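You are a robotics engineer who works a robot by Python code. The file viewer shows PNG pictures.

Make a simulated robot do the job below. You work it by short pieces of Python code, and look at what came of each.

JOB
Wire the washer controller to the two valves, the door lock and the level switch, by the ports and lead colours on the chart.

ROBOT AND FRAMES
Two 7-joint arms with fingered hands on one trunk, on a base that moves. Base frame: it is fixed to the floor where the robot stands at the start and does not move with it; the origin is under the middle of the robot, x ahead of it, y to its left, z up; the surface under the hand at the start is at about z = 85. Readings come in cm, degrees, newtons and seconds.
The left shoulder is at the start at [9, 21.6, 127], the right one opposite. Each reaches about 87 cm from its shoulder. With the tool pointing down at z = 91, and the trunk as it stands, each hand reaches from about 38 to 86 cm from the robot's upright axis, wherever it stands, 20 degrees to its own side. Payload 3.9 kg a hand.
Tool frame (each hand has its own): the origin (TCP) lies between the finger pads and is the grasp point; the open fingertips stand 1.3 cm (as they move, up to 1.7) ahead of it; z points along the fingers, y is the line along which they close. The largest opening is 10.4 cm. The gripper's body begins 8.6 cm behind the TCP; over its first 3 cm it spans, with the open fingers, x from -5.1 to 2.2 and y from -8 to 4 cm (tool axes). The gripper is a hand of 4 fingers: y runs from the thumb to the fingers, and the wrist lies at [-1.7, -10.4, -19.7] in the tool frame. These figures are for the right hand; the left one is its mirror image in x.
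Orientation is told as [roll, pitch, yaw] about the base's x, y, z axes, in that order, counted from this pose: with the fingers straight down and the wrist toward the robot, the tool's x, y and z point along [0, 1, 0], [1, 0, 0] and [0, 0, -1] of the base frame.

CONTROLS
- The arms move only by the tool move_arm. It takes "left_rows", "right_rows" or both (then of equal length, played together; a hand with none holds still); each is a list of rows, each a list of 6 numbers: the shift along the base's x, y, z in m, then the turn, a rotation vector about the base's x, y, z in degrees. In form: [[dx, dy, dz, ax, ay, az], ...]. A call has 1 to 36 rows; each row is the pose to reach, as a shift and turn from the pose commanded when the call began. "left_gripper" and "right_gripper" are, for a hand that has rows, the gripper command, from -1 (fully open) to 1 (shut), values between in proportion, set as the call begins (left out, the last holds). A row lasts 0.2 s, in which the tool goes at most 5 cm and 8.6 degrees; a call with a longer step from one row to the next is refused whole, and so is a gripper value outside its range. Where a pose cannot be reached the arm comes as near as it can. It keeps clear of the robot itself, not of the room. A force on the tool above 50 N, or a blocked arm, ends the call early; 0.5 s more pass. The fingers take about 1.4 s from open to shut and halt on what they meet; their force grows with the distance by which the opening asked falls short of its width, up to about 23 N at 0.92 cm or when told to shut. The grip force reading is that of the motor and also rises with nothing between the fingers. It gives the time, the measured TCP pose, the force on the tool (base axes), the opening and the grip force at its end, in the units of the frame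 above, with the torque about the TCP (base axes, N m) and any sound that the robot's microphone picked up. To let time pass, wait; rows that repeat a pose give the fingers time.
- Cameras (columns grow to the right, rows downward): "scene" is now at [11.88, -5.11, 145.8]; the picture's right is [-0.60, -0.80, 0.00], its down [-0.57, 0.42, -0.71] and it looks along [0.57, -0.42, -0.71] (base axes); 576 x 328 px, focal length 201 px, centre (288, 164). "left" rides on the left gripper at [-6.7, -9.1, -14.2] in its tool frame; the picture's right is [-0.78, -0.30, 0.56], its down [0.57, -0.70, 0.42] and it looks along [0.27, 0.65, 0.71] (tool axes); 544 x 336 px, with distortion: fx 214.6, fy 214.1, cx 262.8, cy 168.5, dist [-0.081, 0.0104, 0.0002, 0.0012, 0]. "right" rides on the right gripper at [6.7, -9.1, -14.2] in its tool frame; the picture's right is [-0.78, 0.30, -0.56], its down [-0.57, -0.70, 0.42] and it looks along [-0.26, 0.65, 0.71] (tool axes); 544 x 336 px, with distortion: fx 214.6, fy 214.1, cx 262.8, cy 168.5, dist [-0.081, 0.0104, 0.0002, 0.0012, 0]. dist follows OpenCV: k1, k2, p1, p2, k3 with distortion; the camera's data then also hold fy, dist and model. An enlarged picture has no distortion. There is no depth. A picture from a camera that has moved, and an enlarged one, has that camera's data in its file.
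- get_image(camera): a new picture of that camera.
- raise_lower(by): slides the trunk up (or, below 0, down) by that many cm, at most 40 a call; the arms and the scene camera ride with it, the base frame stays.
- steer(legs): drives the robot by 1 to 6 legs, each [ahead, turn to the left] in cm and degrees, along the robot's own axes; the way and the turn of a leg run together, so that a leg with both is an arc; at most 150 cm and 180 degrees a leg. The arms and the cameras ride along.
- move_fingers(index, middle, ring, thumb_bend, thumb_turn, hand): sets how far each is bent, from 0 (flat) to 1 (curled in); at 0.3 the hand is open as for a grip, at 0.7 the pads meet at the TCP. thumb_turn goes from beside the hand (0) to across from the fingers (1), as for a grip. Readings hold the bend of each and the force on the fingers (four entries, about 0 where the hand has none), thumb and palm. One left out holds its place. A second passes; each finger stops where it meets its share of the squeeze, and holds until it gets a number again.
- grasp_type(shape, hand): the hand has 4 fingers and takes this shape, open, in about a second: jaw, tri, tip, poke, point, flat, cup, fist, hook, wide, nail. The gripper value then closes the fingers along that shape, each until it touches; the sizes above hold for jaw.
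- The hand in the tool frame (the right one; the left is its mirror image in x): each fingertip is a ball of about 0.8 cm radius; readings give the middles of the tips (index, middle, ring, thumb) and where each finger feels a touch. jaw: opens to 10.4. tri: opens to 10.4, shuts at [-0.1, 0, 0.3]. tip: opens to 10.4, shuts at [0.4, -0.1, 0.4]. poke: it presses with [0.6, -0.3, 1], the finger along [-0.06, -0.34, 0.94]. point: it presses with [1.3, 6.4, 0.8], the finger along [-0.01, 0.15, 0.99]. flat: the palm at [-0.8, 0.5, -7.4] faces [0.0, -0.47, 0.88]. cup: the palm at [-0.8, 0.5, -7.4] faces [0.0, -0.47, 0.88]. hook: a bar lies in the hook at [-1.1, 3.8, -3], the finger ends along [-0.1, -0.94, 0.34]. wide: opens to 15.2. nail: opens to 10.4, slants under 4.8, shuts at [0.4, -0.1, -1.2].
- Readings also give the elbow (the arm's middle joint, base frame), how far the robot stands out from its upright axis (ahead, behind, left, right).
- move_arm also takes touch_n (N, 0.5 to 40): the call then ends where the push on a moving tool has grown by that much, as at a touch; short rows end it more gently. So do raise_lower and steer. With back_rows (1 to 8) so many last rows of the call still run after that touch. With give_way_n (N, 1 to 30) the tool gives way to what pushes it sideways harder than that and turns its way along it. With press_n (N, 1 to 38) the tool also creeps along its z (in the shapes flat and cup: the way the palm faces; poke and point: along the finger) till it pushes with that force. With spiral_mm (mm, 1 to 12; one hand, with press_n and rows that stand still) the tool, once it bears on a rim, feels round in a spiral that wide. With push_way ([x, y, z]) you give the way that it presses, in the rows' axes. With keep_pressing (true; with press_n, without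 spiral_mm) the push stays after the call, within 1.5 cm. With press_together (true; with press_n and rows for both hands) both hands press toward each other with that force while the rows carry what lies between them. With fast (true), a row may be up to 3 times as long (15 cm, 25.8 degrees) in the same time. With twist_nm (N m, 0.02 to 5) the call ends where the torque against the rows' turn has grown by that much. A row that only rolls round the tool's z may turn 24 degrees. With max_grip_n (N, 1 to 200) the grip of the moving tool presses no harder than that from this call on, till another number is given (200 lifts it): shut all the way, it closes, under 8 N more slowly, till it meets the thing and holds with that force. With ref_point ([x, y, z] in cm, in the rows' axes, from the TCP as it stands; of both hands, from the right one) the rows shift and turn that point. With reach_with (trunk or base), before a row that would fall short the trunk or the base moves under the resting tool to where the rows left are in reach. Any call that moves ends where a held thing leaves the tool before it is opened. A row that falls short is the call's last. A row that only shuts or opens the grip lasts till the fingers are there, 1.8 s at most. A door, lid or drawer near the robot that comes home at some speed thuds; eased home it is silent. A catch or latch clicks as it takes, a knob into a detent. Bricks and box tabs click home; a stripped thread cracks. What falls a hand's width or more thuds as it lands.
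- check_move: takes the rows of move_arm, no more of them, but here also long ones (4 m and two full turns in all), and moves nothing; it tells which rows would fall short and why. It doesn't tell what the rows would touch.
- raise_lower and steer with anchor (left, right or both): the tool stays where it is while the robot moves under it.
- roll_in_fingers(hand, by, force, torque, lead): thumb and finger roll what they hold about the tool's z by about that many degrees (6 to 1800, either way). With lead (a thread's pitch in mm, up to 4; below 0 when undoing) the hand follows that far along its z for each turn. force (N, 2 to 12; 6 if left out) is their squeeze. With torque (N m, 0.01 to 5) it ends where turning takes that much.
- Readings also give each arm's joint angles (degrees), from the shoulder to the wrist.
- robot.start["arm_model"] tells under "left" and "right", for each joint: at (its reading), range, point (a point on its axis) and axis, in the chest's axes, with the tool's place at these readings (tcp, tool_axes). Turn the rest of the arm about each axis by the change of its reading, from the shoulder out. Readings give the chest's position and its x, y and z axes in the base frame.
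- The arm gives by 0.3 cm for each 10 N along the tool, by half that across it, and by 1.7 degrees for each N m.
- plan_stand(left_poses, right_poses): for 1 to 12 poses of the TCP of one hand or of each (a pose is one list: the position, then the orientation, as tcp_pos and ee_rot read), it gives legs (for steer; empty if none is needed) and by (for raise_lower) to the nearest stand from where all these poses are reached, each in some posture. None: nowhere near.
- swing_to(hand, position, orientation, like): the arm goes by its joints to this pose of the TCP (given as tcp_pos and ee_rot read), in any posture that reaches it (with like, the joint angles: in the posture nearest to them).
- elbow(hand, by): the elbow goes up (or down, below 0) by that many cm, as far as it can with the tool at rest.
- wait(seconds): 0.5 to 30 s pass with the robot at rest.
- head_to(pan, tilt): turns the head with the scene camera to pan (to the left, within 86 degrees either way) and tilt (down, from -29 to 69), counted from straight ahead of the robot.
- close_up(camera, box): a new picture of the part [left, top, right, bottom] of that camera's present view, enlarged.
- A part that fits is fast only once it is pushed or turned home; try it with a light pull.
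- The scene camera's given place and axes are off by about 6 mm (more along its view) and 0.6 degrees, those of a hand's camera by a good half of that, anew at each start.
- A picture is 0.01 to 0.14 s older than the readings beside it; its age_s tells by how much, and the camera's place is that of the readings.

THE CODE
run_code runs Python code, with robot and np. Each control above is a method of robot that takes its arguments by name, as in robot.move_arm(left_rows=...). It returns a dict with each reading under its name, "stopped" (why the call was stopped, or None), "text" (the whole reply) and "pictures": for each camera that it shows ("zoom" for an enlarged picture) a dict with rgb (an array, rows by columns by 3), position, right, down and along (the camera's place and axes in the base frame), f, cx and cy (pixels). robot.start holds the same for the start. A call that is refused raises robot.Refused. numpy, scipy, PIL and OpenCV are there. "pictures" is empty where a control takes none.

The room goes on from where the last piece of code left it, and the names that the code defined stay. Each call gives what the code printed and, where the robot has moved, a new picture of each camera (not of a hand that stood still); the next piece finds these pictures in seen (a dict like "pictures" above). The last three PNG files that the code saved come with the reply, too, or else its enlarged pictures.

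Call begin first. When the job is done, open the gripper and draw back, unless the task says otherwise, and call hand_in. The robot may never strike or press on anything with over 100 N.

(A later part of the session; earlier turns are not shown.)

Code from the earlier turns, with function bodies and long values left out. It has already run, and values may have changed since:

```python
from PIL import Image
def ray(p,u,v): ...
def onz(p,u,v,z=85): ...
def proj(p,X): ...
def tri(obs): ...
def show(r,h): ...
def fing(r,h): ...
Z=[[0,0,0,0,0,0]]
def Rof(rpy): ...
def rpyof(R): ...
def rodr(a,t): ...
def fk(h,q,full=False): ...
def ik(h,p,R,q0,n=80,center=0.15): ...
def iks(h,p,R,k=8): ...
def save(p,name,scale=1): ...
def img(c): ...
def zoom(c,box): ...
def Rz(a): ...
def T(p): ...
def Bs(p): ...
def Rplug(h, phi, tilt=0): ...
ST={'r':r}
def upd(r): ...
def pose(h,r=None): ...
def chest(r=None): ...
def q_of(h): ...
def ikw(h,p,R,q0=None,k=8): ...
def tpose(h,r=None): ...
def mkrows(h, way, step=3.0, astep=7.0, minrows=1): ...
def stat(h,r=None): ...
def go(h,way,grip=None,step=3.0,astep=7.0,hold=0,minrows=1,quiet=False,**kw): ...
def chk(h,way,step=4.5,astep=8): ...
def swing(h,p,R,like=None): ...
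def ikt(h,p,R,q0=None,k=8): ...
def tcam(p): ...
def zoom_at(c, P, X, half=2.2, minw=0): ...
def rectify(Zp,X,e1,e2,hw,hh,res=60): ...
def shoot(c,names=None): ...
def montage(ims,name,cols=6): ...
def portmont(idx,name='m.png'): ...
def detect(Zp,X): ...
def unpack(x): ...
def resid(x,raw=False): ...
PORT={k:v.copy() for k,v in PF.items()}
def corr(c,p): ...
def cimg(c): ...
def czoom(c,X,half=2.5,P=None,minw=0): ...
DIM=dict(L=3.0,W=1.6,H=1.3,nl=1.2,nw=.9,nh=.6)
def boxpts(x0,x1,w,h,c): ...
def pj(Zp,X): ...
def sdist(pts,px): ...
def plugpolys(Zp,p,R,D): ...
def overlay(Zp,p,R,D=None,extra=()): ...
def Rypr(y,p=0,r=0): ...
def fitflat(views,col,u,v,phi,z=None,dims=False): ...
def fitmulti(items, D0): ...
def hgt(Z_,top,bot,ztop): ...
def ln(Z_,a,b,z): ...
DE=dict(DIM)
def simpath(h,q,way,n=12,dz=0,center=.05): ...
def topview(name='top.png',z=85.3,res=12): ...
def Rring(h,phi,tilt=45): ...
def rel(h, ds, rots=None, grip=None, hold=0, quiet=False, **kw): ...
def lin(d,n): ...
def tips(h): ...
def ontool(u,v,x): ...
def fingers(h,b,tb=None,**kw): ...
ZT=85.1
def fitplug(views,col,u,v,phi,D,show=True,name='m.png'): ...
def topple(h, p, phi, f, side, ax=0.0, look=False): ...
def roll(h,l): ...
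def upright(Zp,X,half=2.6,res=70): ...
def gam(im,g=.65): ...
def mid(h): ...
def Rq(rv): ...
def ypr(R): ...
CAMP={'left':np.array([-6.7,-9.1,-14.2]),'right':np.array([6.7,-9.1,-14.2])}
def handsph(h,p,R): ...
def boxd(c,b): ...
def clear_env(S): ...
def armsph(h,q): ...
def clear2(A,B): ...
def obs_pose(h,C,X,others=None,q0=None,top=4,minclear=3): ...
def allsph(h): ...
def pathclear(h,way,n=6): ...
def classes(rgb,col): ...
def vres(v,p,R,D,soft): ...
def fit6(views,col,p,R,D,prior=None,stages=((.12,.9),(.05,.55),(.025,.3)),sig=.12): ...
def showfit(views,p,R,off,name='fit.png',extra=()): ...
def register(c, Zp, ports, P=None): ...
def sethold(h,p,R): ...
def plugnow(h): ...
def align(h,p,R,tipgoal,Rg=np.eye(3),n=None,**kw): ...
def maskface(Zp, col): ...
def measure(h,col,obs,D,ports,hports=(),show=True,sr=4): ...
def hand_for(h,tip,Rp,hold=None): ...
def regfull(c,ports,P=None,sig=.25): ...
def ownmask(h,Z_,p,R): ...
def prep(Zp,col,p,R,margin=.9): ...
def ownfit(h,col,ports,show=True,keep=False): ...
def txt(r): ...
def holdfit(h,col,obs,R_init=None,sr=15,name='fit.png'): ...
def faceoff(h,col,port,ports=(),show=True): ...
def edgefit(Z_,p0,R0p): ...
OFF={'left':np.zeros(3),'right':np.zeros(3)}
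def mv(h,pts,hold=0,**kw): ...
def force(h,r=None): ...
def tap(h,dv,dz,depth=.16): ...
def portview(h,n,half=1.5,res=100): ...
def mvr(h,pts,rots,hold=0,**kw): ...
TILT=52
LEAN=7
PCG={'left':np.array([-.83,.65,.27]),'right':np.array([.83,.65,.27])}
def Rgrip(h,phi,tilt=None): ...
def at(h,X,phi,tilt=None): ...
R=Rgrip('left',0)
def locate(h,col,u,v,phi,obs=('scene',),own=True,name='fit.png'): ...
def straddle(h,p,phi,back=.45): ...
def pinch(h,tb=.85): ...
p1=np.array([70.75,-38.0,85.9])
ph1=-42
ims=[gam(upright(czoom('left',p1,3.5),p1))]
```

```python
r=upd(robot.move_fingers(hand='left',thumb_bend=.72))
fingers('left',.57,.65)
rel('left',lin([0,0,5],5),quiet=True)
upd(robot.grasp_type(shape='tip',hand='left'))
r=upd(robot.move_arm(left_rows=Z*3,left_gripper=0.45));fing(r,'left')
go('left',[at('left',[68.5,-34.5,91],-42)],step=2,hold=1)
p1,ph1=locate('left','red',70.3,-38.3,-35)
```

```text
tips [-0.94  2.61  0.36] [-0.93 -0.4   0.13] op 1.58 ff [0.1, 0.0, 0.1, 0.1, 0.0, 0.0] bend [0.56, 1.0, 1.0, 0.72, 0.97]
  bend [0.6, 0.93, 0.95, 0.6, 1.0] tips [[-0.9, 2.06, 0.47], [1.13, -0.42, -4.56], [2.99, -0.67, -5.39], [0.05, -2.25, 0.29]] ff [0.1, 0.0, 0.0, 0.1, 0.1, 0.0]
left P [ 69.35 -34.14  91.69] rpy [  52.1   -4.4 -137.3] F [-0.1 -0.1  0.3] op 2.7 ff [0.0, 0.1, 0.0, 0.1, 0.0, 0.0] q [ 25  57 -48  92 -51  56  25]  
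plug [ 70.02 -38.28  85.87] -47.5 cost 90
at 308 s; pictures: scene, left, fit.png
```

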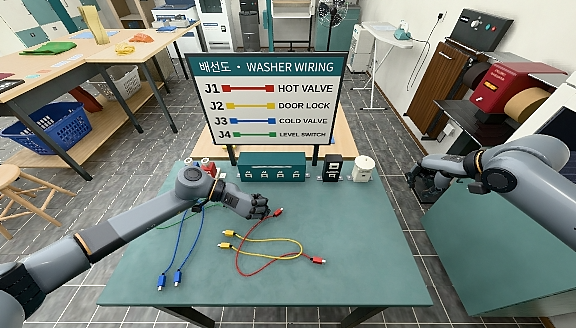

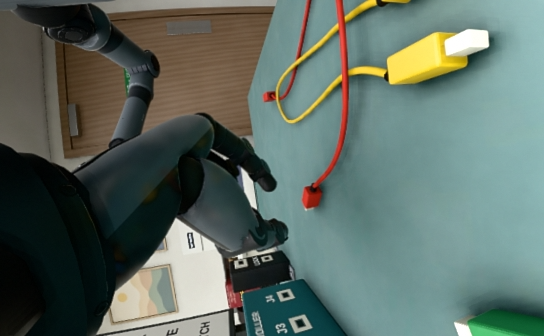

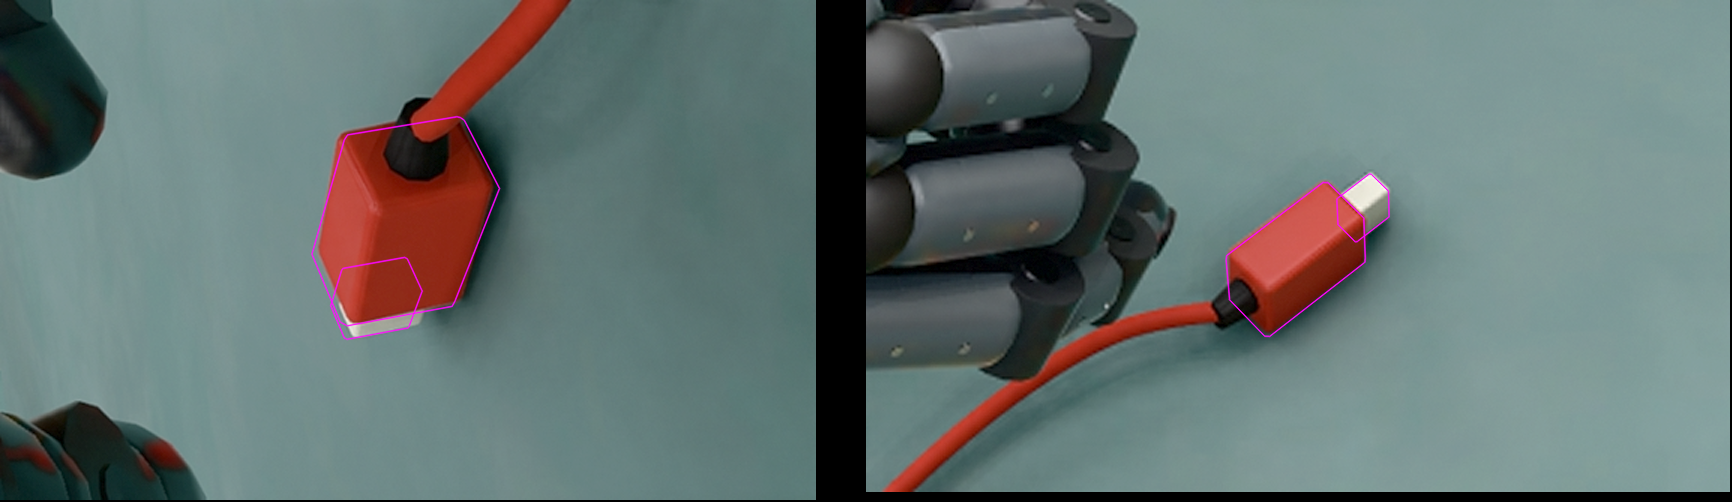

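```python
def Rline(h,phi,n,tilt):
    n=np.array(n,float);n/=np.linalg.norm(n);z=np.array([0,0,1.]);z-=n*(z@n);z/=np.linalg.norm(z);Bm=np.column_stack([np.cross(n,z),n,z])
    return Rring(h,phi,tilt)@Bm.T
R=Rline('left',ph1,[-.72,2.45,.15],46);pc=np.array([-.4,-.05,.35])
X=np.array([p1[0],p1[1],ZT+3.4])-Rypr(ph1)[:,0]*.45
go('left',[(X-R@pc,R)],step=2,astep=5,hold=1);print(tips('left')[[0,3]],X,'cam',R@(CAMP['left']-pc))
d=X-mid('left');rel('left',lin([d[0]*.5,d[1]*.5,-2.0],6),hold=1,touch_n=2.5,quiet=True)
r=rel('left',[[0,0,0]]*4,grip=.66,quiet=True);fing(r,'left')
r=rel('left',lin([0,0,-.9],12),touch_n=1.2,quiet=True);rel('left',[[0,0,.1]],hold=1,quiet=True);print(tips('left')[[0,3]])
r=rel('left',[[0,0,0]]*6,grip=1);fing(r,'left');print(tips('left')[[0,3]],r['left_grip_force'])
Image.fromarray(gam(upright(czoom('left',p1,3.5),p1))).save('l.png')
```

```text
left P [ 69.59 -37.8   89.12] rpy [  44.6  -13.7 -128.6] F [-0.5 -0.4 -0.5] op 2.7 ff [0.0, 0.1, 0.1, 0.1, 0.1, 0.0] q [ 27  51 -52  87 -50  50  36]  
[[ 67.96 -39.35  88.67]
 [ 71.12 -36.27  88.42]] [ 69.71 -37.95  88.5 ] cam [-5.18 17.13  3.63]
  bend [0.64, 0.93, 0.95, 0.63, 1.0] tips [[-0.83, 1.64, 0.39], [1.13, -0.42, -4.56], [2.99, -0.67, -5.39], [0.07, -1.76, 0.28]] ff [0.0, 0.1, 0.0, 0.1, 0.1, 0.0]
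left P [ 69.79 -37.93  86.68] rpy [  44.7  -13.8 -128.5] F [-0.1 -0.2  0. ] op 1.81 ff [0.0, 0.1, 0.0, 0.0, 0.3, 0.0] q [ 26  48 -53  84 -50  51  33] STOP stopped in row 7 (left hand): the force on the tool changed by as much as was asked; the commanded pose now lies on the row's line, as far along as the tool got
[[ 68.44 -39.12  86.35]
 [ 70.94 -36.79  86.18]]
left P [ 69.81 -37.91  86.81] rpy [  44.6  -13.7 -128.6] F [-0. -0.  0.] op 0.79 ff [22.0, 0.0, 0.0, 0.0, 21.9, 0.0] q [ 27  48 -53  84 -50  51  33]  
  bend [0.7, 1.0, 1.0, 0.66, 1.0] tips [[-0.76, 0.9, 0.42], [1.05, -0.33, -5.62], [2.99, -0.54, -6.41], [0.36, -1.17, 0.23]] ff [22.0, 0.0, 0.0, 0.0, 21.9, 0.0]
[[ 68.95 -38.59  86.21]
 [ 70.86 -37.27  86.62]] 23.0
at 317 s; pictures: scene, left, l.png
```

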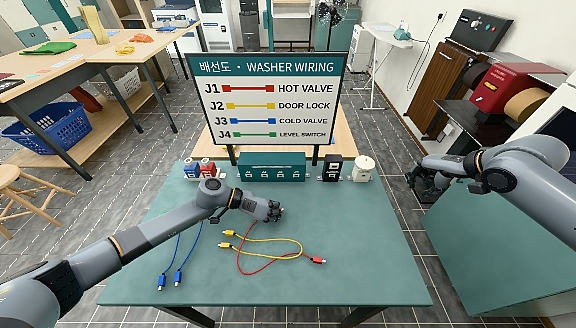

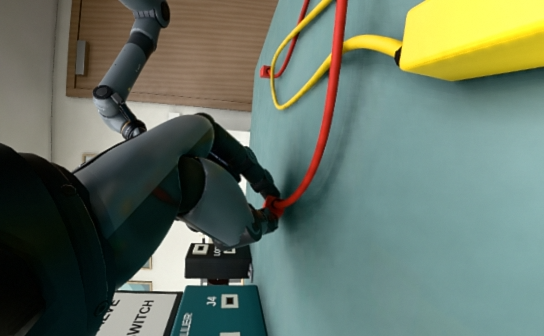

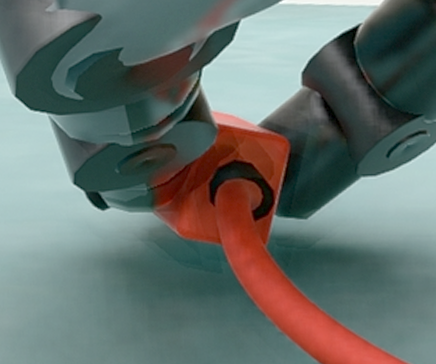

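```python
rel('left',lin([0,0,6],6),hold=1);fing(ST['r'],'left')
def initial_hold(h,phi,back=.45):
    t=tips(h);n=t[3]-t[0];n/=np.linalg.norm(n)
    if h=='right': n=-n
    a=Rypr(phi)[:,0];a=a-n*(a@n);a/=np.linalg.norm(a);R=np.column_stack([a,n,np.cross(a,n)]);sethold(h,mid(h)+a*back-R[:,2]*.2,R)
initial_hold('left',ph1)
way=[hand_for('left',[70,-38,95],Rypr(-55,0,0))]
pathclear('left',way);go('left',way,step=2,astep=5,hold=1)
pp,RR,off=holdfit('left','red',['scene'])
pp,RR,off=holdfit('left','red',['scene']);fing(ST['r'],'left')
p,R=hand_for('left',PORT['J1']+[.85,0,0],Rypr(0,0,90))
for n,c in dict(idxPIP=(-1.1,3.1,-3.3),idxMCP=(-1.1,3.2,-8.4),midPIP=(1.1,2,-2.6),ringPIP=(3.3,1.3,-3.3),ringMCP=(3.3,2.84,-8.24),cam=CAMP['left'],wrist=(1.7,-10.4,-19.7)).items(): print(n,p+R@np.array(c)-PORT['J1'])
```

```text
left P [ 69.74 -37.95  92.78] rpy [  44.6  -13.6 -128.6] F [ 0.3 -1.3 -0.3] op 0.78 ff [23.0, 0.1, 0.0, 0.1, 22.9, 0.0] q [ 29  54 -51  92 -50  50  41]  
  bend [0.7, 1.0, 1.0, 0.66, 1.0] tips [[-0.76, 0.9, 0.42], [1.11, -0.21, -5.75], [2.93, -0.35, -6.53], [0.1, -1.26, 0.26]] ff [23.0, 0.1, 0.0, 0.1, 22.9, 0.0]
err 0.0 margin 51 hand-env 5.9 arm-env 12.5 other 35.6 q_end [ 29.  57. -49.  93. -44.  58.  41.]
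left P [ 68.49 -35.96  95.69] rpy [  43.9  -18.1 -132.4] F [ 0.8 -0.7 -0.5] op 0.8 ff [24.2, 0.0, 0.0, 0.0, 24.1, 0.0] q [ 29  57 -49  93 -45  58  41]  
plug [ 68.7  -36.05  94.94] ypr [-54.7    1.88   1.61] cost 285 off [[0.04, 0.07, -0.05], [0.03, -0.02, 0.05]] pinch in plug frame [-0.19 -1.33  0.32] [-0.25  0.93  0.24]
plug [ 68.7  -36.02  94.95] ypr [-54.81   2.06   2.12] cost 252 off [[0.05, 0.1, -0.04], [0.03, -0.04, 0.05]] pinch in plug frame [-0.14 -1.37  0.32] [-0.2   0.89  0.22]
  bend [0.7, 1.0, 1.0, 0.66, 1.0] tips [[-0.76, 0.9, 0.42], [1.11, -0.21, -5.75], [2.93, -0.35, -6.53], [0.01, -1.22, 0.23]] ff [24.2, 0.0, 0.0, 0.0, 24.1, 0.0]
idxPIP [-4.05 -3.31 -3.17]
idxMCP [-7.85 -6.69 -2.78]
midPIP [-2.34 -3.93 -1.37]
ringPIP [-1.61 -5.61  0.2 ]
ringMCP [-5.02 -9.39 -0.75]
cam [-18.12  -2.42   6.85]
wrist [-17.17 -11.18  11.83]
at 319 s; pictures: scene, left, fit.png
```

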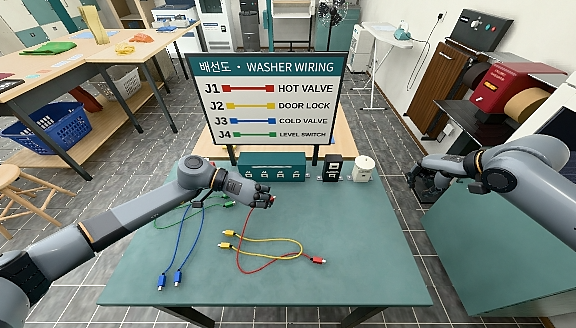

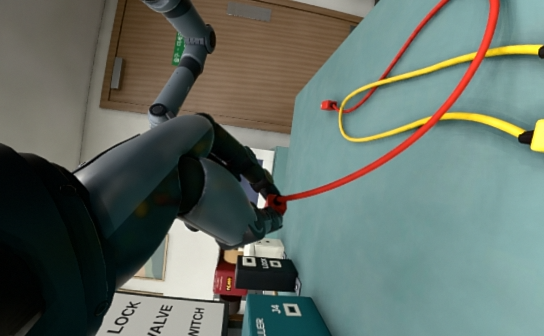

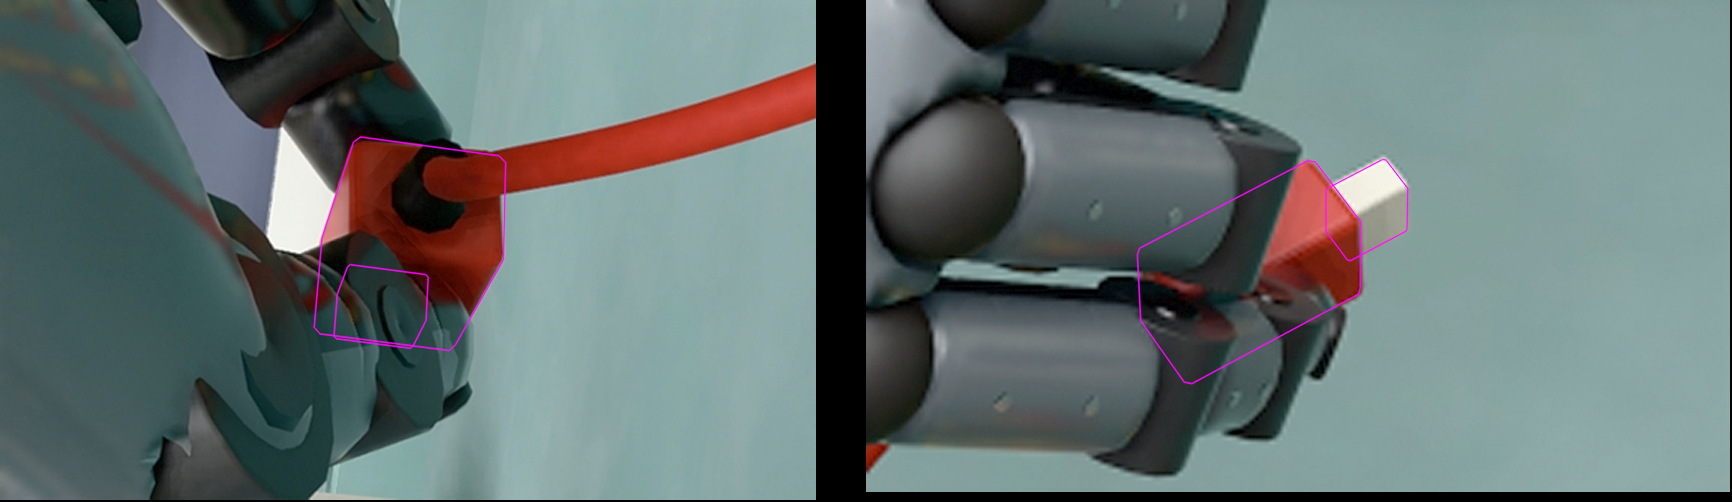

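```python
way=[hand_for('left',[76,-30,95],Rypr(-10,0,25)),hand_for('left',[78,-28,94],Rypr(0,0,60)),hand_for('left',[79,-28,93],Rypr(0,0,90)),hand_for('left',[82.5,-28.8,90.3],Rypr(0,0,90))]
pathclear('left',way);go('left',way,step=2,astep=6.5,hold=2);fing(ST['r'],'left')
p,R,e=ownfit('left','red',['J1','hot','cold'])
r=rel('left',lin([0,0,-e[2]-.3],15),touch_n=1.5,hold=0)
r=upd(robot.wait(seconds=.6));stat('left')
p,R,e=ownfit('left','red',['J1','hot','cold'])
```

```text
err 0.0 margin 4 hand-env -0.0 arm-env 11.6 other 29.4 q_end [  77.   34.  -96.   89. -149.   78.  144.]
left P [ 80.31 -29.46  89.97] rpy [ 76.3  66.2 -61.5] F [ 0.4 -0.  -0.4] op 0.79 ff [21.4, 0.1, 0.0, 0.0, 21.4, 0.1] q [  68   36  -85   91 -157   81  137]  
  bend [0.7, 1.0, 1.0, 0.66, 1.0] tips [[-0.76, 0.9, 0.42], [1.11, -0.21, -5.75], [2.93, -0.35, -6.53], [0.01, -1.22, 0.23]] ff [21.4, 0.1, 0.0, 0.0, 21.4, 0.1]
  reg left [0.06 0.02 0.19] [('hot', [0.08, 0.03, 0.26]), ('cold', [0.08, 0.03, 0.28])]
  moved in hand [-0.1  -0.1  -0.26] [-0.28 -0.04  0.12] edge 3.90
  tip-port [-1.36 -2.04  0.96] ypr [ 0.04 -0.05 89.56]
left P [ 80.25 -29.47  88.81] rpy [ 76.2  66.2 -61.6] F [0.5 0.3 0.3] op 0.79 ff [21.6, 0.1, 0.0, 0.0, 21.4, 0.0] q [  70   35  -88   89 -156   80  139]  
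left P [ 80.23 -29.48  88.8 ] rpy [ 76.1  66.2 -61.7] F [ 0.3  0.2 -0.2] op 0.79 ff [21.4, 0.0, 0.0, 0.0, 21.4, 0.0] q [  70   35  -88   89 -156   80  139]  
  reg left [ 0.1  -0.05  0.15] [('hot', [0.14, -0.07, 0.2]), ('cold', [0.14, -0.05, 0.22])]
  moved in hand [-0.07 -0.02 -0.17] [-0.28 -0.04  0.12] edge 3.96
  tip-port [-1.37 -2.04 -0.17] ypr [ 0.02  0.02 89.53]
at 328 s; pictures: scene, left, fit.png
```

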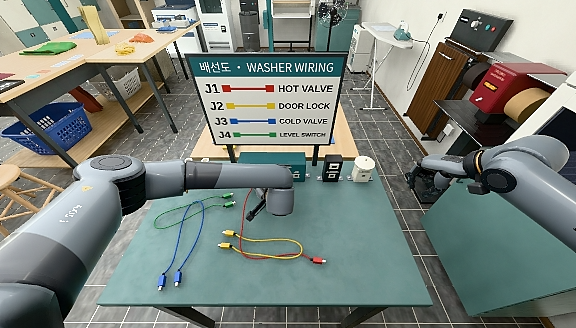

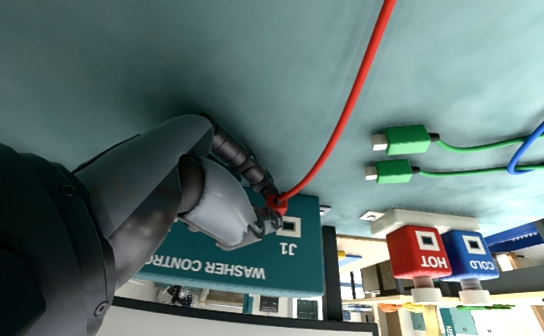

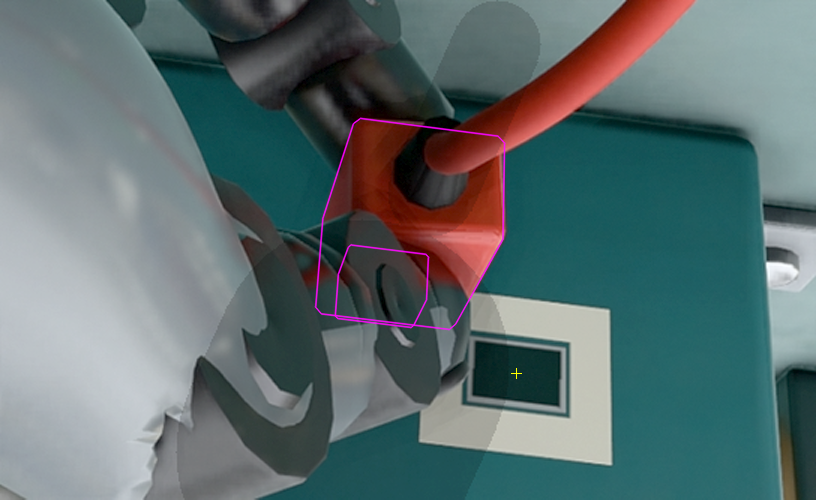

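```python
rel('left',lin([.8,-.35,.17],3),quiet=True)
r=rel('left',lin([1.0,0,0],20),touch_n=2)
r=upd(robot.wait(seconds=.6));stat('left')
e=faceoff('left','red','J1',['hot'])
OFF['left']=np.array([0,e[1],e[2]])
mv('left',[[-.35,e[1],e[2]],[-.35,e[1],e[2]],[-.35,e[1]/2,e[2]/2],[-.35,0,0]],hold=1)
for dv,dz in[(0,0),(.12,0),(-.12,0),(0,.12),(0,-.12)]:
    F=tap('left',dv,dz,.25);print(dv,dz,F)
```

```text
left P [ 81.55 -29.97  88.82] rpy [ 76.1  66.3 -61.6] F [0.8 0.1 0.4] op 0.79 ff [21.6, 0.0, 0.0, 0.1, 21.5, 0.0] q [  70   34  -88   86 -156   78  138] STOP stopped in row 13 (left hand): the force on the tool changed by as much as was asked; the commanded pose now lies on the row's line, as far along as the tool got
left P [ 81.55 -29.97  88.82] rpy [ 76.1  66.3 -61.6] F [-1.1 -0.2 -0. ] op 0.79 ff [21.5, 0.0, 0.0, 0.0, 21.5, 0.1] q [  70   34  -88   86 -156   78  138]  
  reg left [0.05 0.04 0.12] [('J1', [0.04, 0.04, 0.13]), ('hot', [0.05, 0.01, 0.16])]
  moved in hand [-0.05  0.03 -0.11] [-0.96 -0.14  0.42] edge 3.83
  tip-port [-0.08 -2.38 -0.12] ypr [ 0.42 -0.03 88.94]
  on the face [ 0.   -2.37 -0.15]
0 0 [-3.01 -0.28  0.29]
0.12 0 [-4.75 -0.48 -0.04]
-0.12 0 [-3.48  0.26  0.42]
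0 0.12 [-3.28 -0.27 -1.75]
0 -0.12 [-4.27 -0.5   1.16]
at 345 s; pictures: scene, left, fit.png
```

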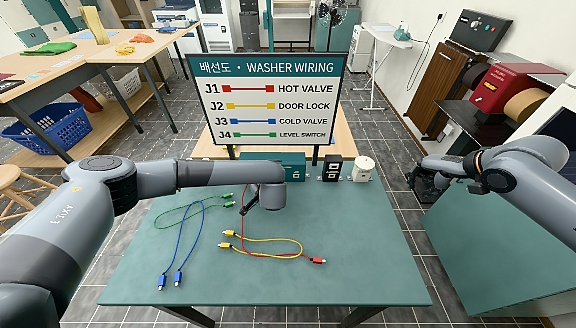

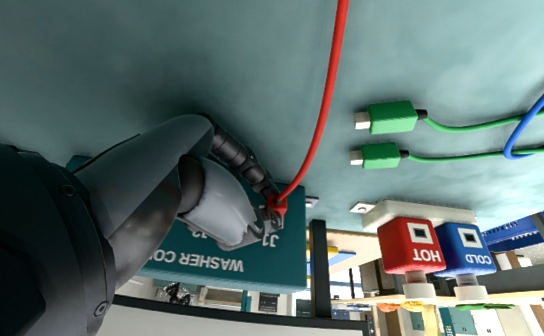

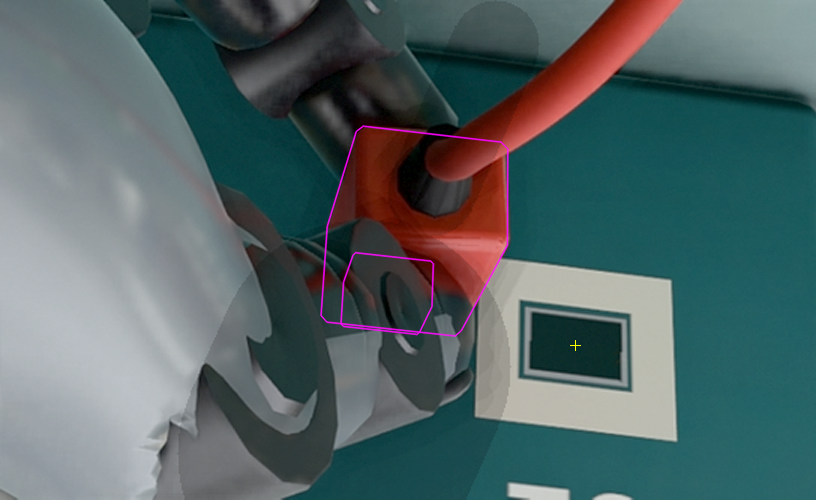

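```python
F=tap('left',-.04,.02,.25);print(F);ims=[portview('left','J1')]
for dpt in np.arange(.45,2.3,.2):
    r=mv('left',[[dpt-.1,-.04,.02],[dpt,-.04,.02]],hold=2);F=force('left');print(round(dpt,2),F,np.array(r['left_finger forces'])[[0,4]],tpose('left')[0],mid('left'));txt(r)
    ims.append(portview('left','J1'))
    if F[0]<-15: break
montage(ims,'m2.png',6)
```

```text
[-3.19 -0.24  0.14]
0.45 [-5.16 -0.29  0.08] [22.5 23.1] [ 81.81 -27.69  89.08] [ 81.78 -27.17  89.05]
["left joints allow a turn about the tool's z of: [90.0, -20.0]"] []
0.65 [-6.55 -0.04  0.65] [22.7 23.3] [ 81.78 -27.61  89.06] [ 81.76 -27.09  89.03]
["left joints allow a turn about the tool's z of: [90.0, -20.0]"] []
0.85 [-8.44 -0.61  0.7 ] [23.1 23.7] [ 81.95 -27.73  89.15] [ 81.93 -27.21  89.12]
["left joints allow a turn about the tool's z of: [90.0, -20.0]"] []
1.05 [-11.26  -0.36   1.08] [23.4 24.2] [ 82.06 -27.71  89.03] [ 82.04 -27.19  89.  ]
["left joints allow a turn about the tool's z of: [90.0, -20.0]"] []
1.25 [-13.19  -0.84   1.02] [23.5 24.7] [ 82.11 -27.73  89.02] [ 82.08 -27.21  88.99]
["left joints allow a turn about the tool's z of: [90.0, -20.0]"] []
1.45 [-14.88  -0.19   1.19] [23.7 25. ] [ 82.11 -27.69  89.07] [ 82.08 -27.17  89.04]
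["left joints allow a turn about the tool's z of: [90.0, -20.0]"] []
1.65 [-14.88   0.35   0.66] [22.8 22.2] [ 82.39 -27.66  89.06] [ 82.35 -27.3   89.13]
["left joints allow a turn about the tool's z of: [90.0, -20.0]", 'heard: snap'] [('heard', 'snap')]
1.85 [-16.48   0.02   0.37] [23.6 24.1] [ 82.45 -27.67  89.05] [ 82.41 -27.3   89.12]
["left joints allow a turn about the tool's z of: [80.0, -20.0]"] []
at 355 s; pictures: scene, left, m2.png
```

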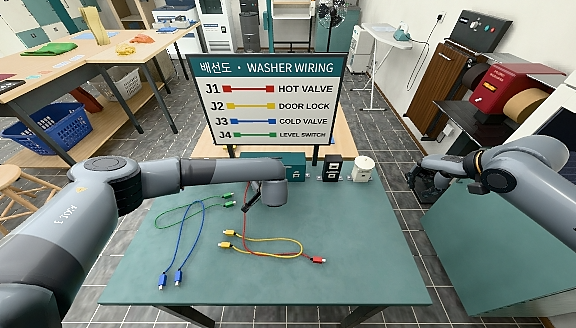

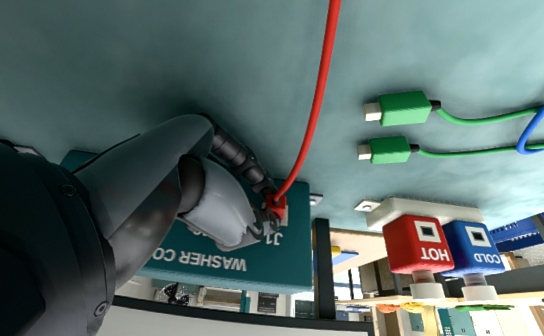

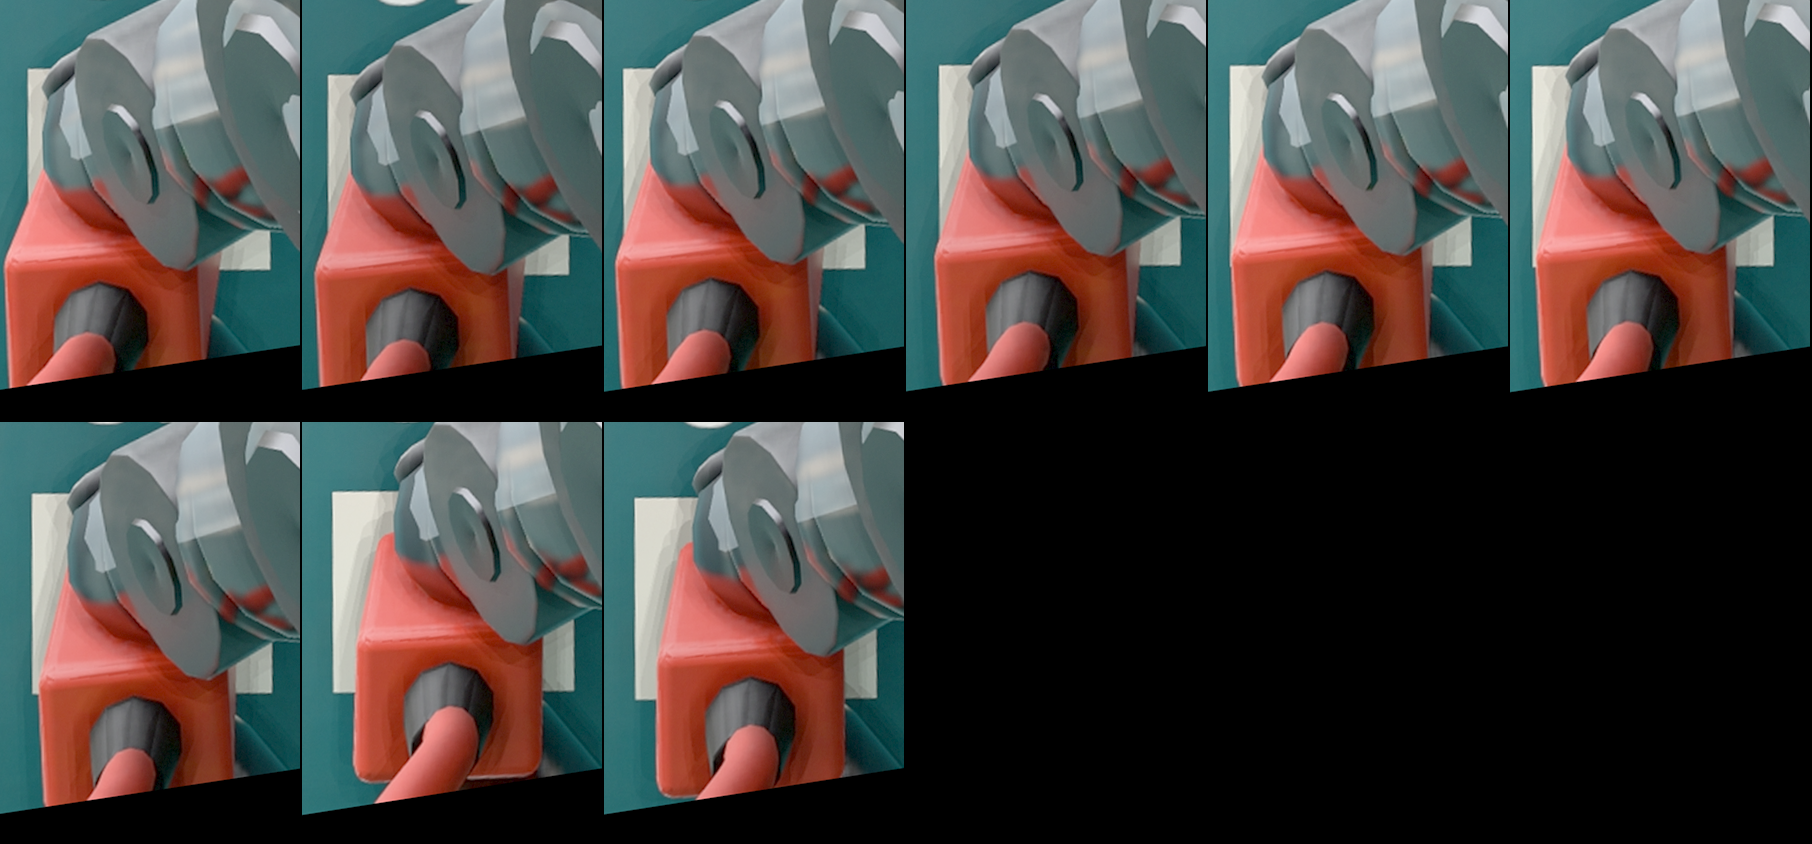

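```python
for dpt in(1.3,.9,.7,.5,.35):
    r=mv('left',[[dpt+.1,-.04,.02],[dpt,-.04,.02]],hold=3);F=force('left');print(dpt,F,tpose('left')[0],r.get('heard'))
    if F[0]>3: break
ims=[portview('left','J1')]
r=mv('left',[[OFF['left'][0]+F[0]/14,-.04,.02]],hold=3);print(force('left'))
r=rel('left',[[0,0,0]]*5,grip=.68);fing(r,'left');print(r.get('heard'))
ims.append(portview('left','J1'));montage(ims,'m2.png',2)
```

```text
1.3 [-8.4   1.01 -1.02] [ 82.44 -27.67  89.07] None
0.9 [-0.77  0.54  0.11] [ 82.39 -27.65  89.1 ] None
0.7 [ 1.39  0.25 -0.45] [ 82.37 -27.64  89.1 ] None
0.5 [ 5.42 -0.23 -1.48] [ 82.32 -27.54  89.18] None
[-0.01 -1.08 -1.16]
left P [ 82.43 -27.51  89.25] rpy [ 76.2  66.2 -61.6] F [-0.3 -0.1 -0.5] op 1.57 ff [0.0, 0.1, 0.1, 0.1, 0.0, 0.0] q [  69   37  -87   86 -156   76  136]  
  bend [0.64, 0.94, 0.96, 0.64, 1.0] tips [[-0.8, 1.4, 0.41], [1.07, -0.38, -4.85], [2.98, -0.75, -5.5], [0.12, -1.74, 0.28]] ff [0.0, 0.1, 0.1, 0.1, 0.0, 0.0]
None
at 363 s; pictures: scene, left, m2.png
```

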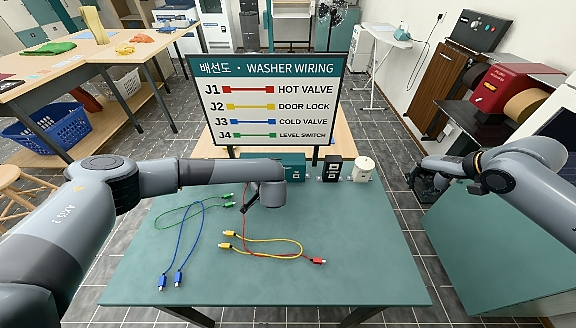

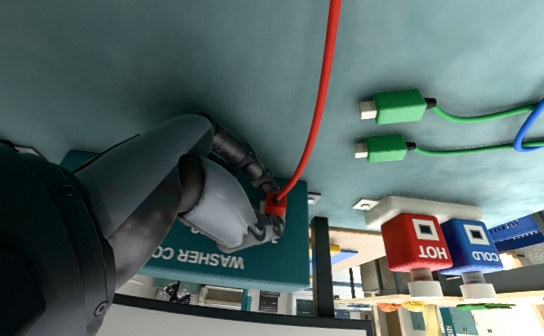

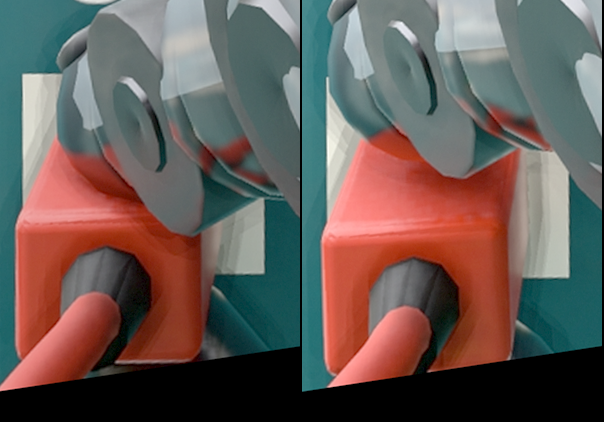

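```python
def withdraw(h):
    s=-1 if h=='left' else 1
    r=rel(h,lin([-1.2,s*3.2,0],8),touch_n=3)
    r=rel(h,lin([-4,s*.5,6],4),hold=1)
withdraw('left')
def seated(n,col,cams=('scene',),name='fit.png'):
    p=PORT[n]-[1.3,0,0];R=Rypr(0,0,90);ims=[]
    for c in cams:
        Z_=czoom(c,p,3,minw=40)
        if Z_ is not None: ims.append(gam(overlay(Z_,p,R),.75))
    montage(ims,name,2)
seated('J1','red',('left','scene'))
```

```text
left P [ 81.22 -30.76  89.05] rpy [ 76.2  66.2 -61.6] F [-0.3  0.2  0.3] op 1.58 ff [0.1, 0.0, 0.1, 0.1, 0.0, 0.0] q [  69   32  -87   85 -156   79  137]  
left P [ 77.23 -31.17  95.07] rpy [ 76.1  66.3 -61.7] F [ 0.4 -0.2  0.1] op 1.58 ff [0.0, 0.1, 0.0, 0.1, 0.0, 0.0] q [  74   39  -85  100 -151   88  139]
at 366 s; pictures: scene, left, fit.png
```

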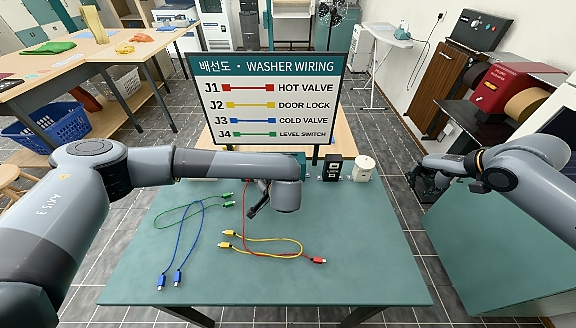

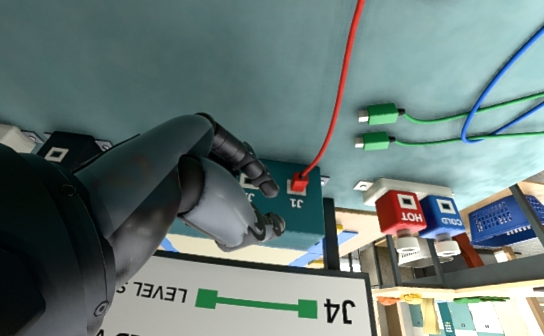

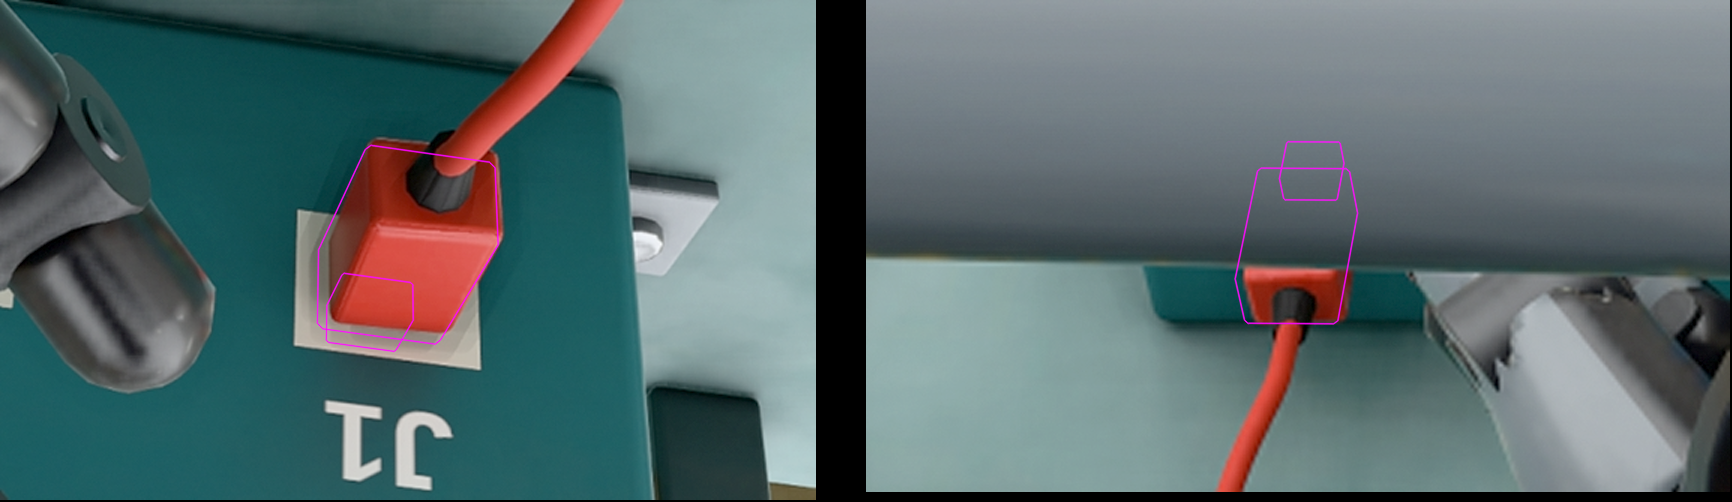

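```python
way=[hand_for('left',[76,-30,99],Rypr(0,0,50)),hand_for('left',[74,-22,102],Rypr(0,0,0)),hand_for('left',[72,2,104],Rypr(0,0,0))]
pathclear('left',way);go('left',way,step=3.5,astep=7.5,hold=1)
topview();save(czoom('scene',PORT['J1']-[1.5,0,0],3,minw=40),'s.png',1.3)
```

```text
err 0.0 margin 16 hand-env 6.0 arm-env 18.4 other 28.7 q_end [-22.  60.  20.  94. -48.  56.  57.]
left P [ 71.32 -17.64 103.12] rpy [ 45.1 -20.8 -77.9] F [ 0.  -0.5 -0.3] op 1.58 ff [0.1, 0.0, 0.0, 0.0, 0.1, 0.0] q [ 118  103 -146  119 -130  -21  174]
at 370 s; pictures: scene, left, top.png, s.png
```

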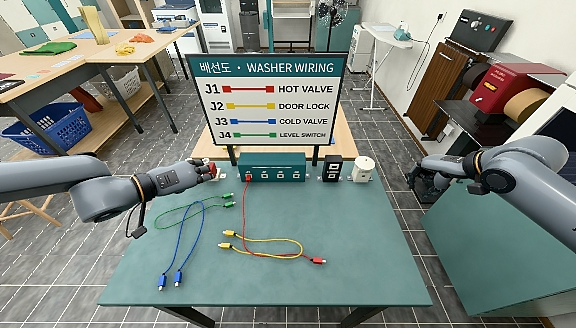

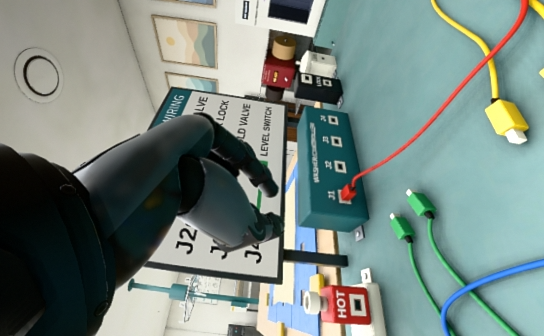

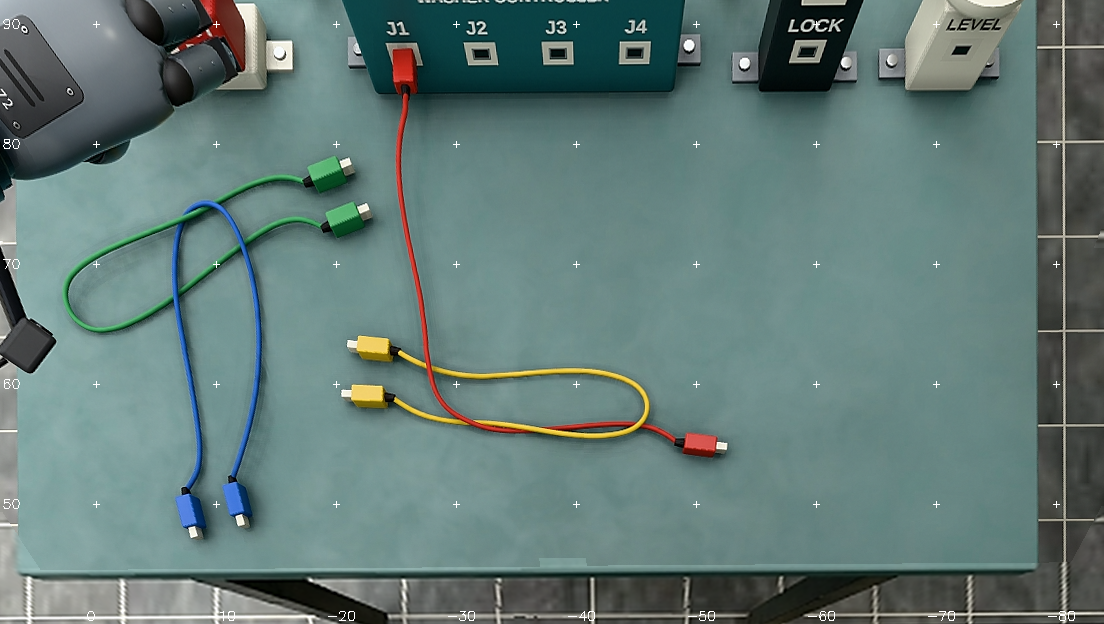

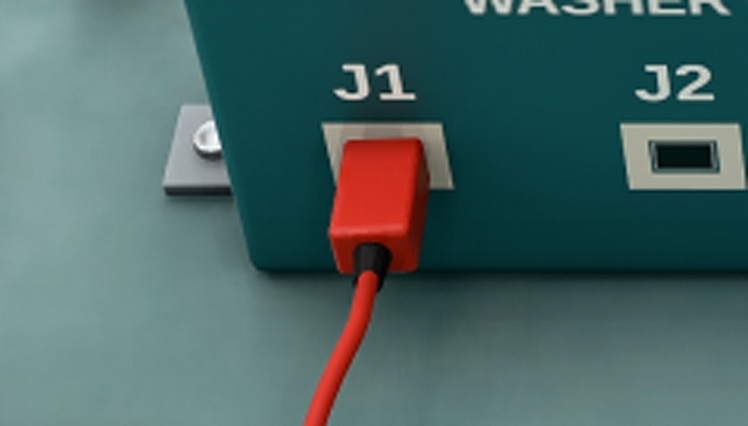

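```python
_go=go
def go(h,way,force=False,**kw):
    rows=mkrows(h,way,kw.get('step',3.0),kw.get('astep',7.0),kw.get('minrows',1))
    if not force:
        t=robot.check_move(**{h+'_rows':rows[:36]})['text']
        if 'fall short' in t: raise RuntimeError(t)
    return _go(h,way,**kw)
LINE={'left':np.array([-.9,2.25,.17]),'right':np.array([.9,2.25,.17])}
PCT={'left':np.array([-.4,-.1,.35]),'right':np.array([.4,-.1,.35])}
def gp(h,X,phi,tilt,flip=False):
    R=Rline(h,phi+(180 if flip else 0),LINE[h],tilt);return (np.array(X,float)-R@PCT[h],R)
def planseq(h,wayf,variants,dzs=(0,),k=8,top=6,n=5):
    out=[]
    for var in variants:
        W=wayf(*var)
        for dz in dzs:
            seeds=ikt(h,W[0][0]-[0,0,dz],W[0][1],k=k);used=[]
            for m0,q in seeds:
                if any(np.abs(q-u_).max()<30 for u_ in used): continue
                used.append(q);res=simpath(h,q,W,n,dz=dz,center=.02)
                if max(e for e,_,_ in res)>.3: continue
                out.append((min(m0,min(m for _,m,_ in res)),var,dz,q,res[-1][2]))
    out.sort(key=lambda a:-a[0])
    for o_ in out[:top]: print(round(o_[0]),o_[1],o_[2],o_[3].round().astype(int),o_[4].round().astype(int))
    return out
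def wb2(tilt,flip): return [gp('left',[50,-12.2,92],-166,tilt,flip),gp('left',[50,-12.2,86],-166,tilt,flip),gp('left',[66,-16,104],-140,tilt,flip),gp('left',[79,-24,98],-115,tilt,flip),gp('left',[74,-34,86],-120,tilt,flip)]
o=planseq('left',wb2,[(t,f) for t in(-15,0,20,35) for f in(False,True)],dzs=(0,8),top=12)
```

```text
16 (-15, True) 8 [-31  48   7 128  80 -73 -39] [ 10  26 -38  98  17 -53  41]
16 (-15, True) 8 [-29  90  -9 128 108 -36 -42] [ 19  38 -52  99  20 -46  57]
9 (0, True) 8 [-37  28  12 135  67 -74 -54] [  4  12 -33  96  -8 -56  33]
8 (0, True) 8 [-45  63   6 135  81 -44 -45] [ 11  26 -46  97  -3 -56  49]
8 (0, True) 8 [ 17 110 -81 135  42   7   8] [ 19  35 -56  99   0 -55  62]
8 (-15, True) 0 [-36  58  18 136  92 -72 -32] [ 20  41 -46 111  25 -58  56]
7 (0, True) 8 [-38 105 -25 128  13   9  36] [ 28  42 -68  99   3 -53  74]
6 (-15, True) 8 [ -18    4   21  127   52 -109  -54] [  5  11 -25  96  12 -58  25]
5 (35, True) 8 [-57  36   3 119 -64  28  46] [ 22  25 -68  87 -33 -73  65]
5 (20, True) 8 [-57  75  -7 127 -16   7  31] [ 22  31 -65  94 -19 -66  66]
3 (-15, False) 0 [  78   78 -106  132 -108   96   25] [  78    8 -106   23  -67  103   24]
2 (20, True) 8 [-53  39   8 140  71 -41 -69] [  0   3 -35  89 -38 -53  35]
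at 370 s; pictures: none, as the robot has not moved
```

```python
o=planseq('left',wb2,[(t,f) for t in(-15,0,20,35) for f in(False,True)],dzs=(15,),top=8)
def wb1(tilt,flip): return [gp('left',[49,-8.3,92],-166,tilt,flip),gp('left',[49,-8.3,86],-166,tilt,flip),gp('left',[62,-14,100],-140,tilt,flip),gp('left',[69,-31,86],-110,tilt,flip)]
o1=planseq('left',wb1,[(t,f) for t in(-15,0,20) for f in(False,True)],dzs=(15,),top=6)
```

```text
23 (-15, True) 15 [-27  36   2 117  71 -75 -48] [  7  12 -30  84  13 -45  27]
22 (-15, True) 15 [ 31  92 -97 108 -11  21  69] [  54   44 -106   82   -4  -22  123]
16 (0, True) 15 [-35  23   7 124  62 -71 -63] [  1   1 -26  82 -14 -44  26]
16 (20, True) 15 [  30   95  -99  111 -114  -26  153] [ 39  33 -91  82 -13 -62  92]
15 (0, True) 15 [ -5  94 -62 120  20   7  23] [ 19  31 -60  84  -6 -44  68]
15 (0, True) 15 [-36  68 -11 125  81 -32 -49] [  8  16 -41  83 -10 -45  45]
15 (0, True) 15 [ 22  97 -85 128  79   4 -29] [ 12  22 -48  84  -8 -45  54]
15 (35, True) 15 [-50  49 -16 113 -19  15   3] [  5   4 -42  67 -63 -50  60]
31 (-15, True) 15 [  3  92 -65 101 -24  30  78] [  52   51 -110   93  -11  -34  137]
25 (0, True) 15 [-34  79 -24 104 -41  26  74] [ 38  46 -93  96  -8 -54 109]
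22 (-15, True) 15 [-29  44   4 114  80 -71 -52] [ -7   7 -24  94   0 -47  31]
16 (0, True) 15 [ -1  98 -68 118  25  14  19] [  0  22 -44  92 -19 -50  61]
15 (0, True) 15 [-40  66  -4 121  92 -36 -60] [ -8   6 -30  91 -24 -46  42]
14 (-15, False) 15 [  45   72 -106  130   42  -92 -142] [  60   -2  -85   22   91  -94 -138]
at 370 s; pictures: none, as the robot has not moved
```

```python
r=upd(robot.raise_lower(by=15));print(r['chest position'],r['stopped'])
r=rel('left',[[0,0,0]]*3,grip=.45)
p,R=gp('left',[52,-10,102],-166,-15,True)
q,e,m=ikt('left',p,R,q0=[-27,50,2,117,75,-70,-45]);print(q.round(),e,m)
p,R=gp('left',[56,-6,104],-166,-15,True)
q,e,m=ikt('left',p,R,q0=[-27,50,2,117,75,-70,-45]);print(q.round(),e,m)
swing('left',p,R,like=q)
```

```text
[7.26, -45.91, 139.62] None
left P [ 71.35 -17.7  118.16] rpy [ 45.5 -20.9 -77.7] F [ 0.  -0.2  0.1] op 2.79 ff [0.0, 0.0, 0.0, 0.1, 0.0, 0.0] q [ 120  104 -148  119 -130  -20  174]  
[-31.  60.  10. 127.  91. -69. -38.] 3.369291657017526e-14 17.29831724591385
[-23.  65.  10. 117.  99. -71. -41.] 2.9962298346567436e-14 26.71756601547851
left P [ 56.42  -5.8  104.25] rpy [-15.3   2.  -53.7] F [ 0.3 -0.4 -0.1] op 2.77 ff [0.0, 0.0, 0.1, 0.1, 0.1, 0.0] q [-23  64  10 117  98 -72 -41]
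at 379 s; pictures: scene, right, left
```

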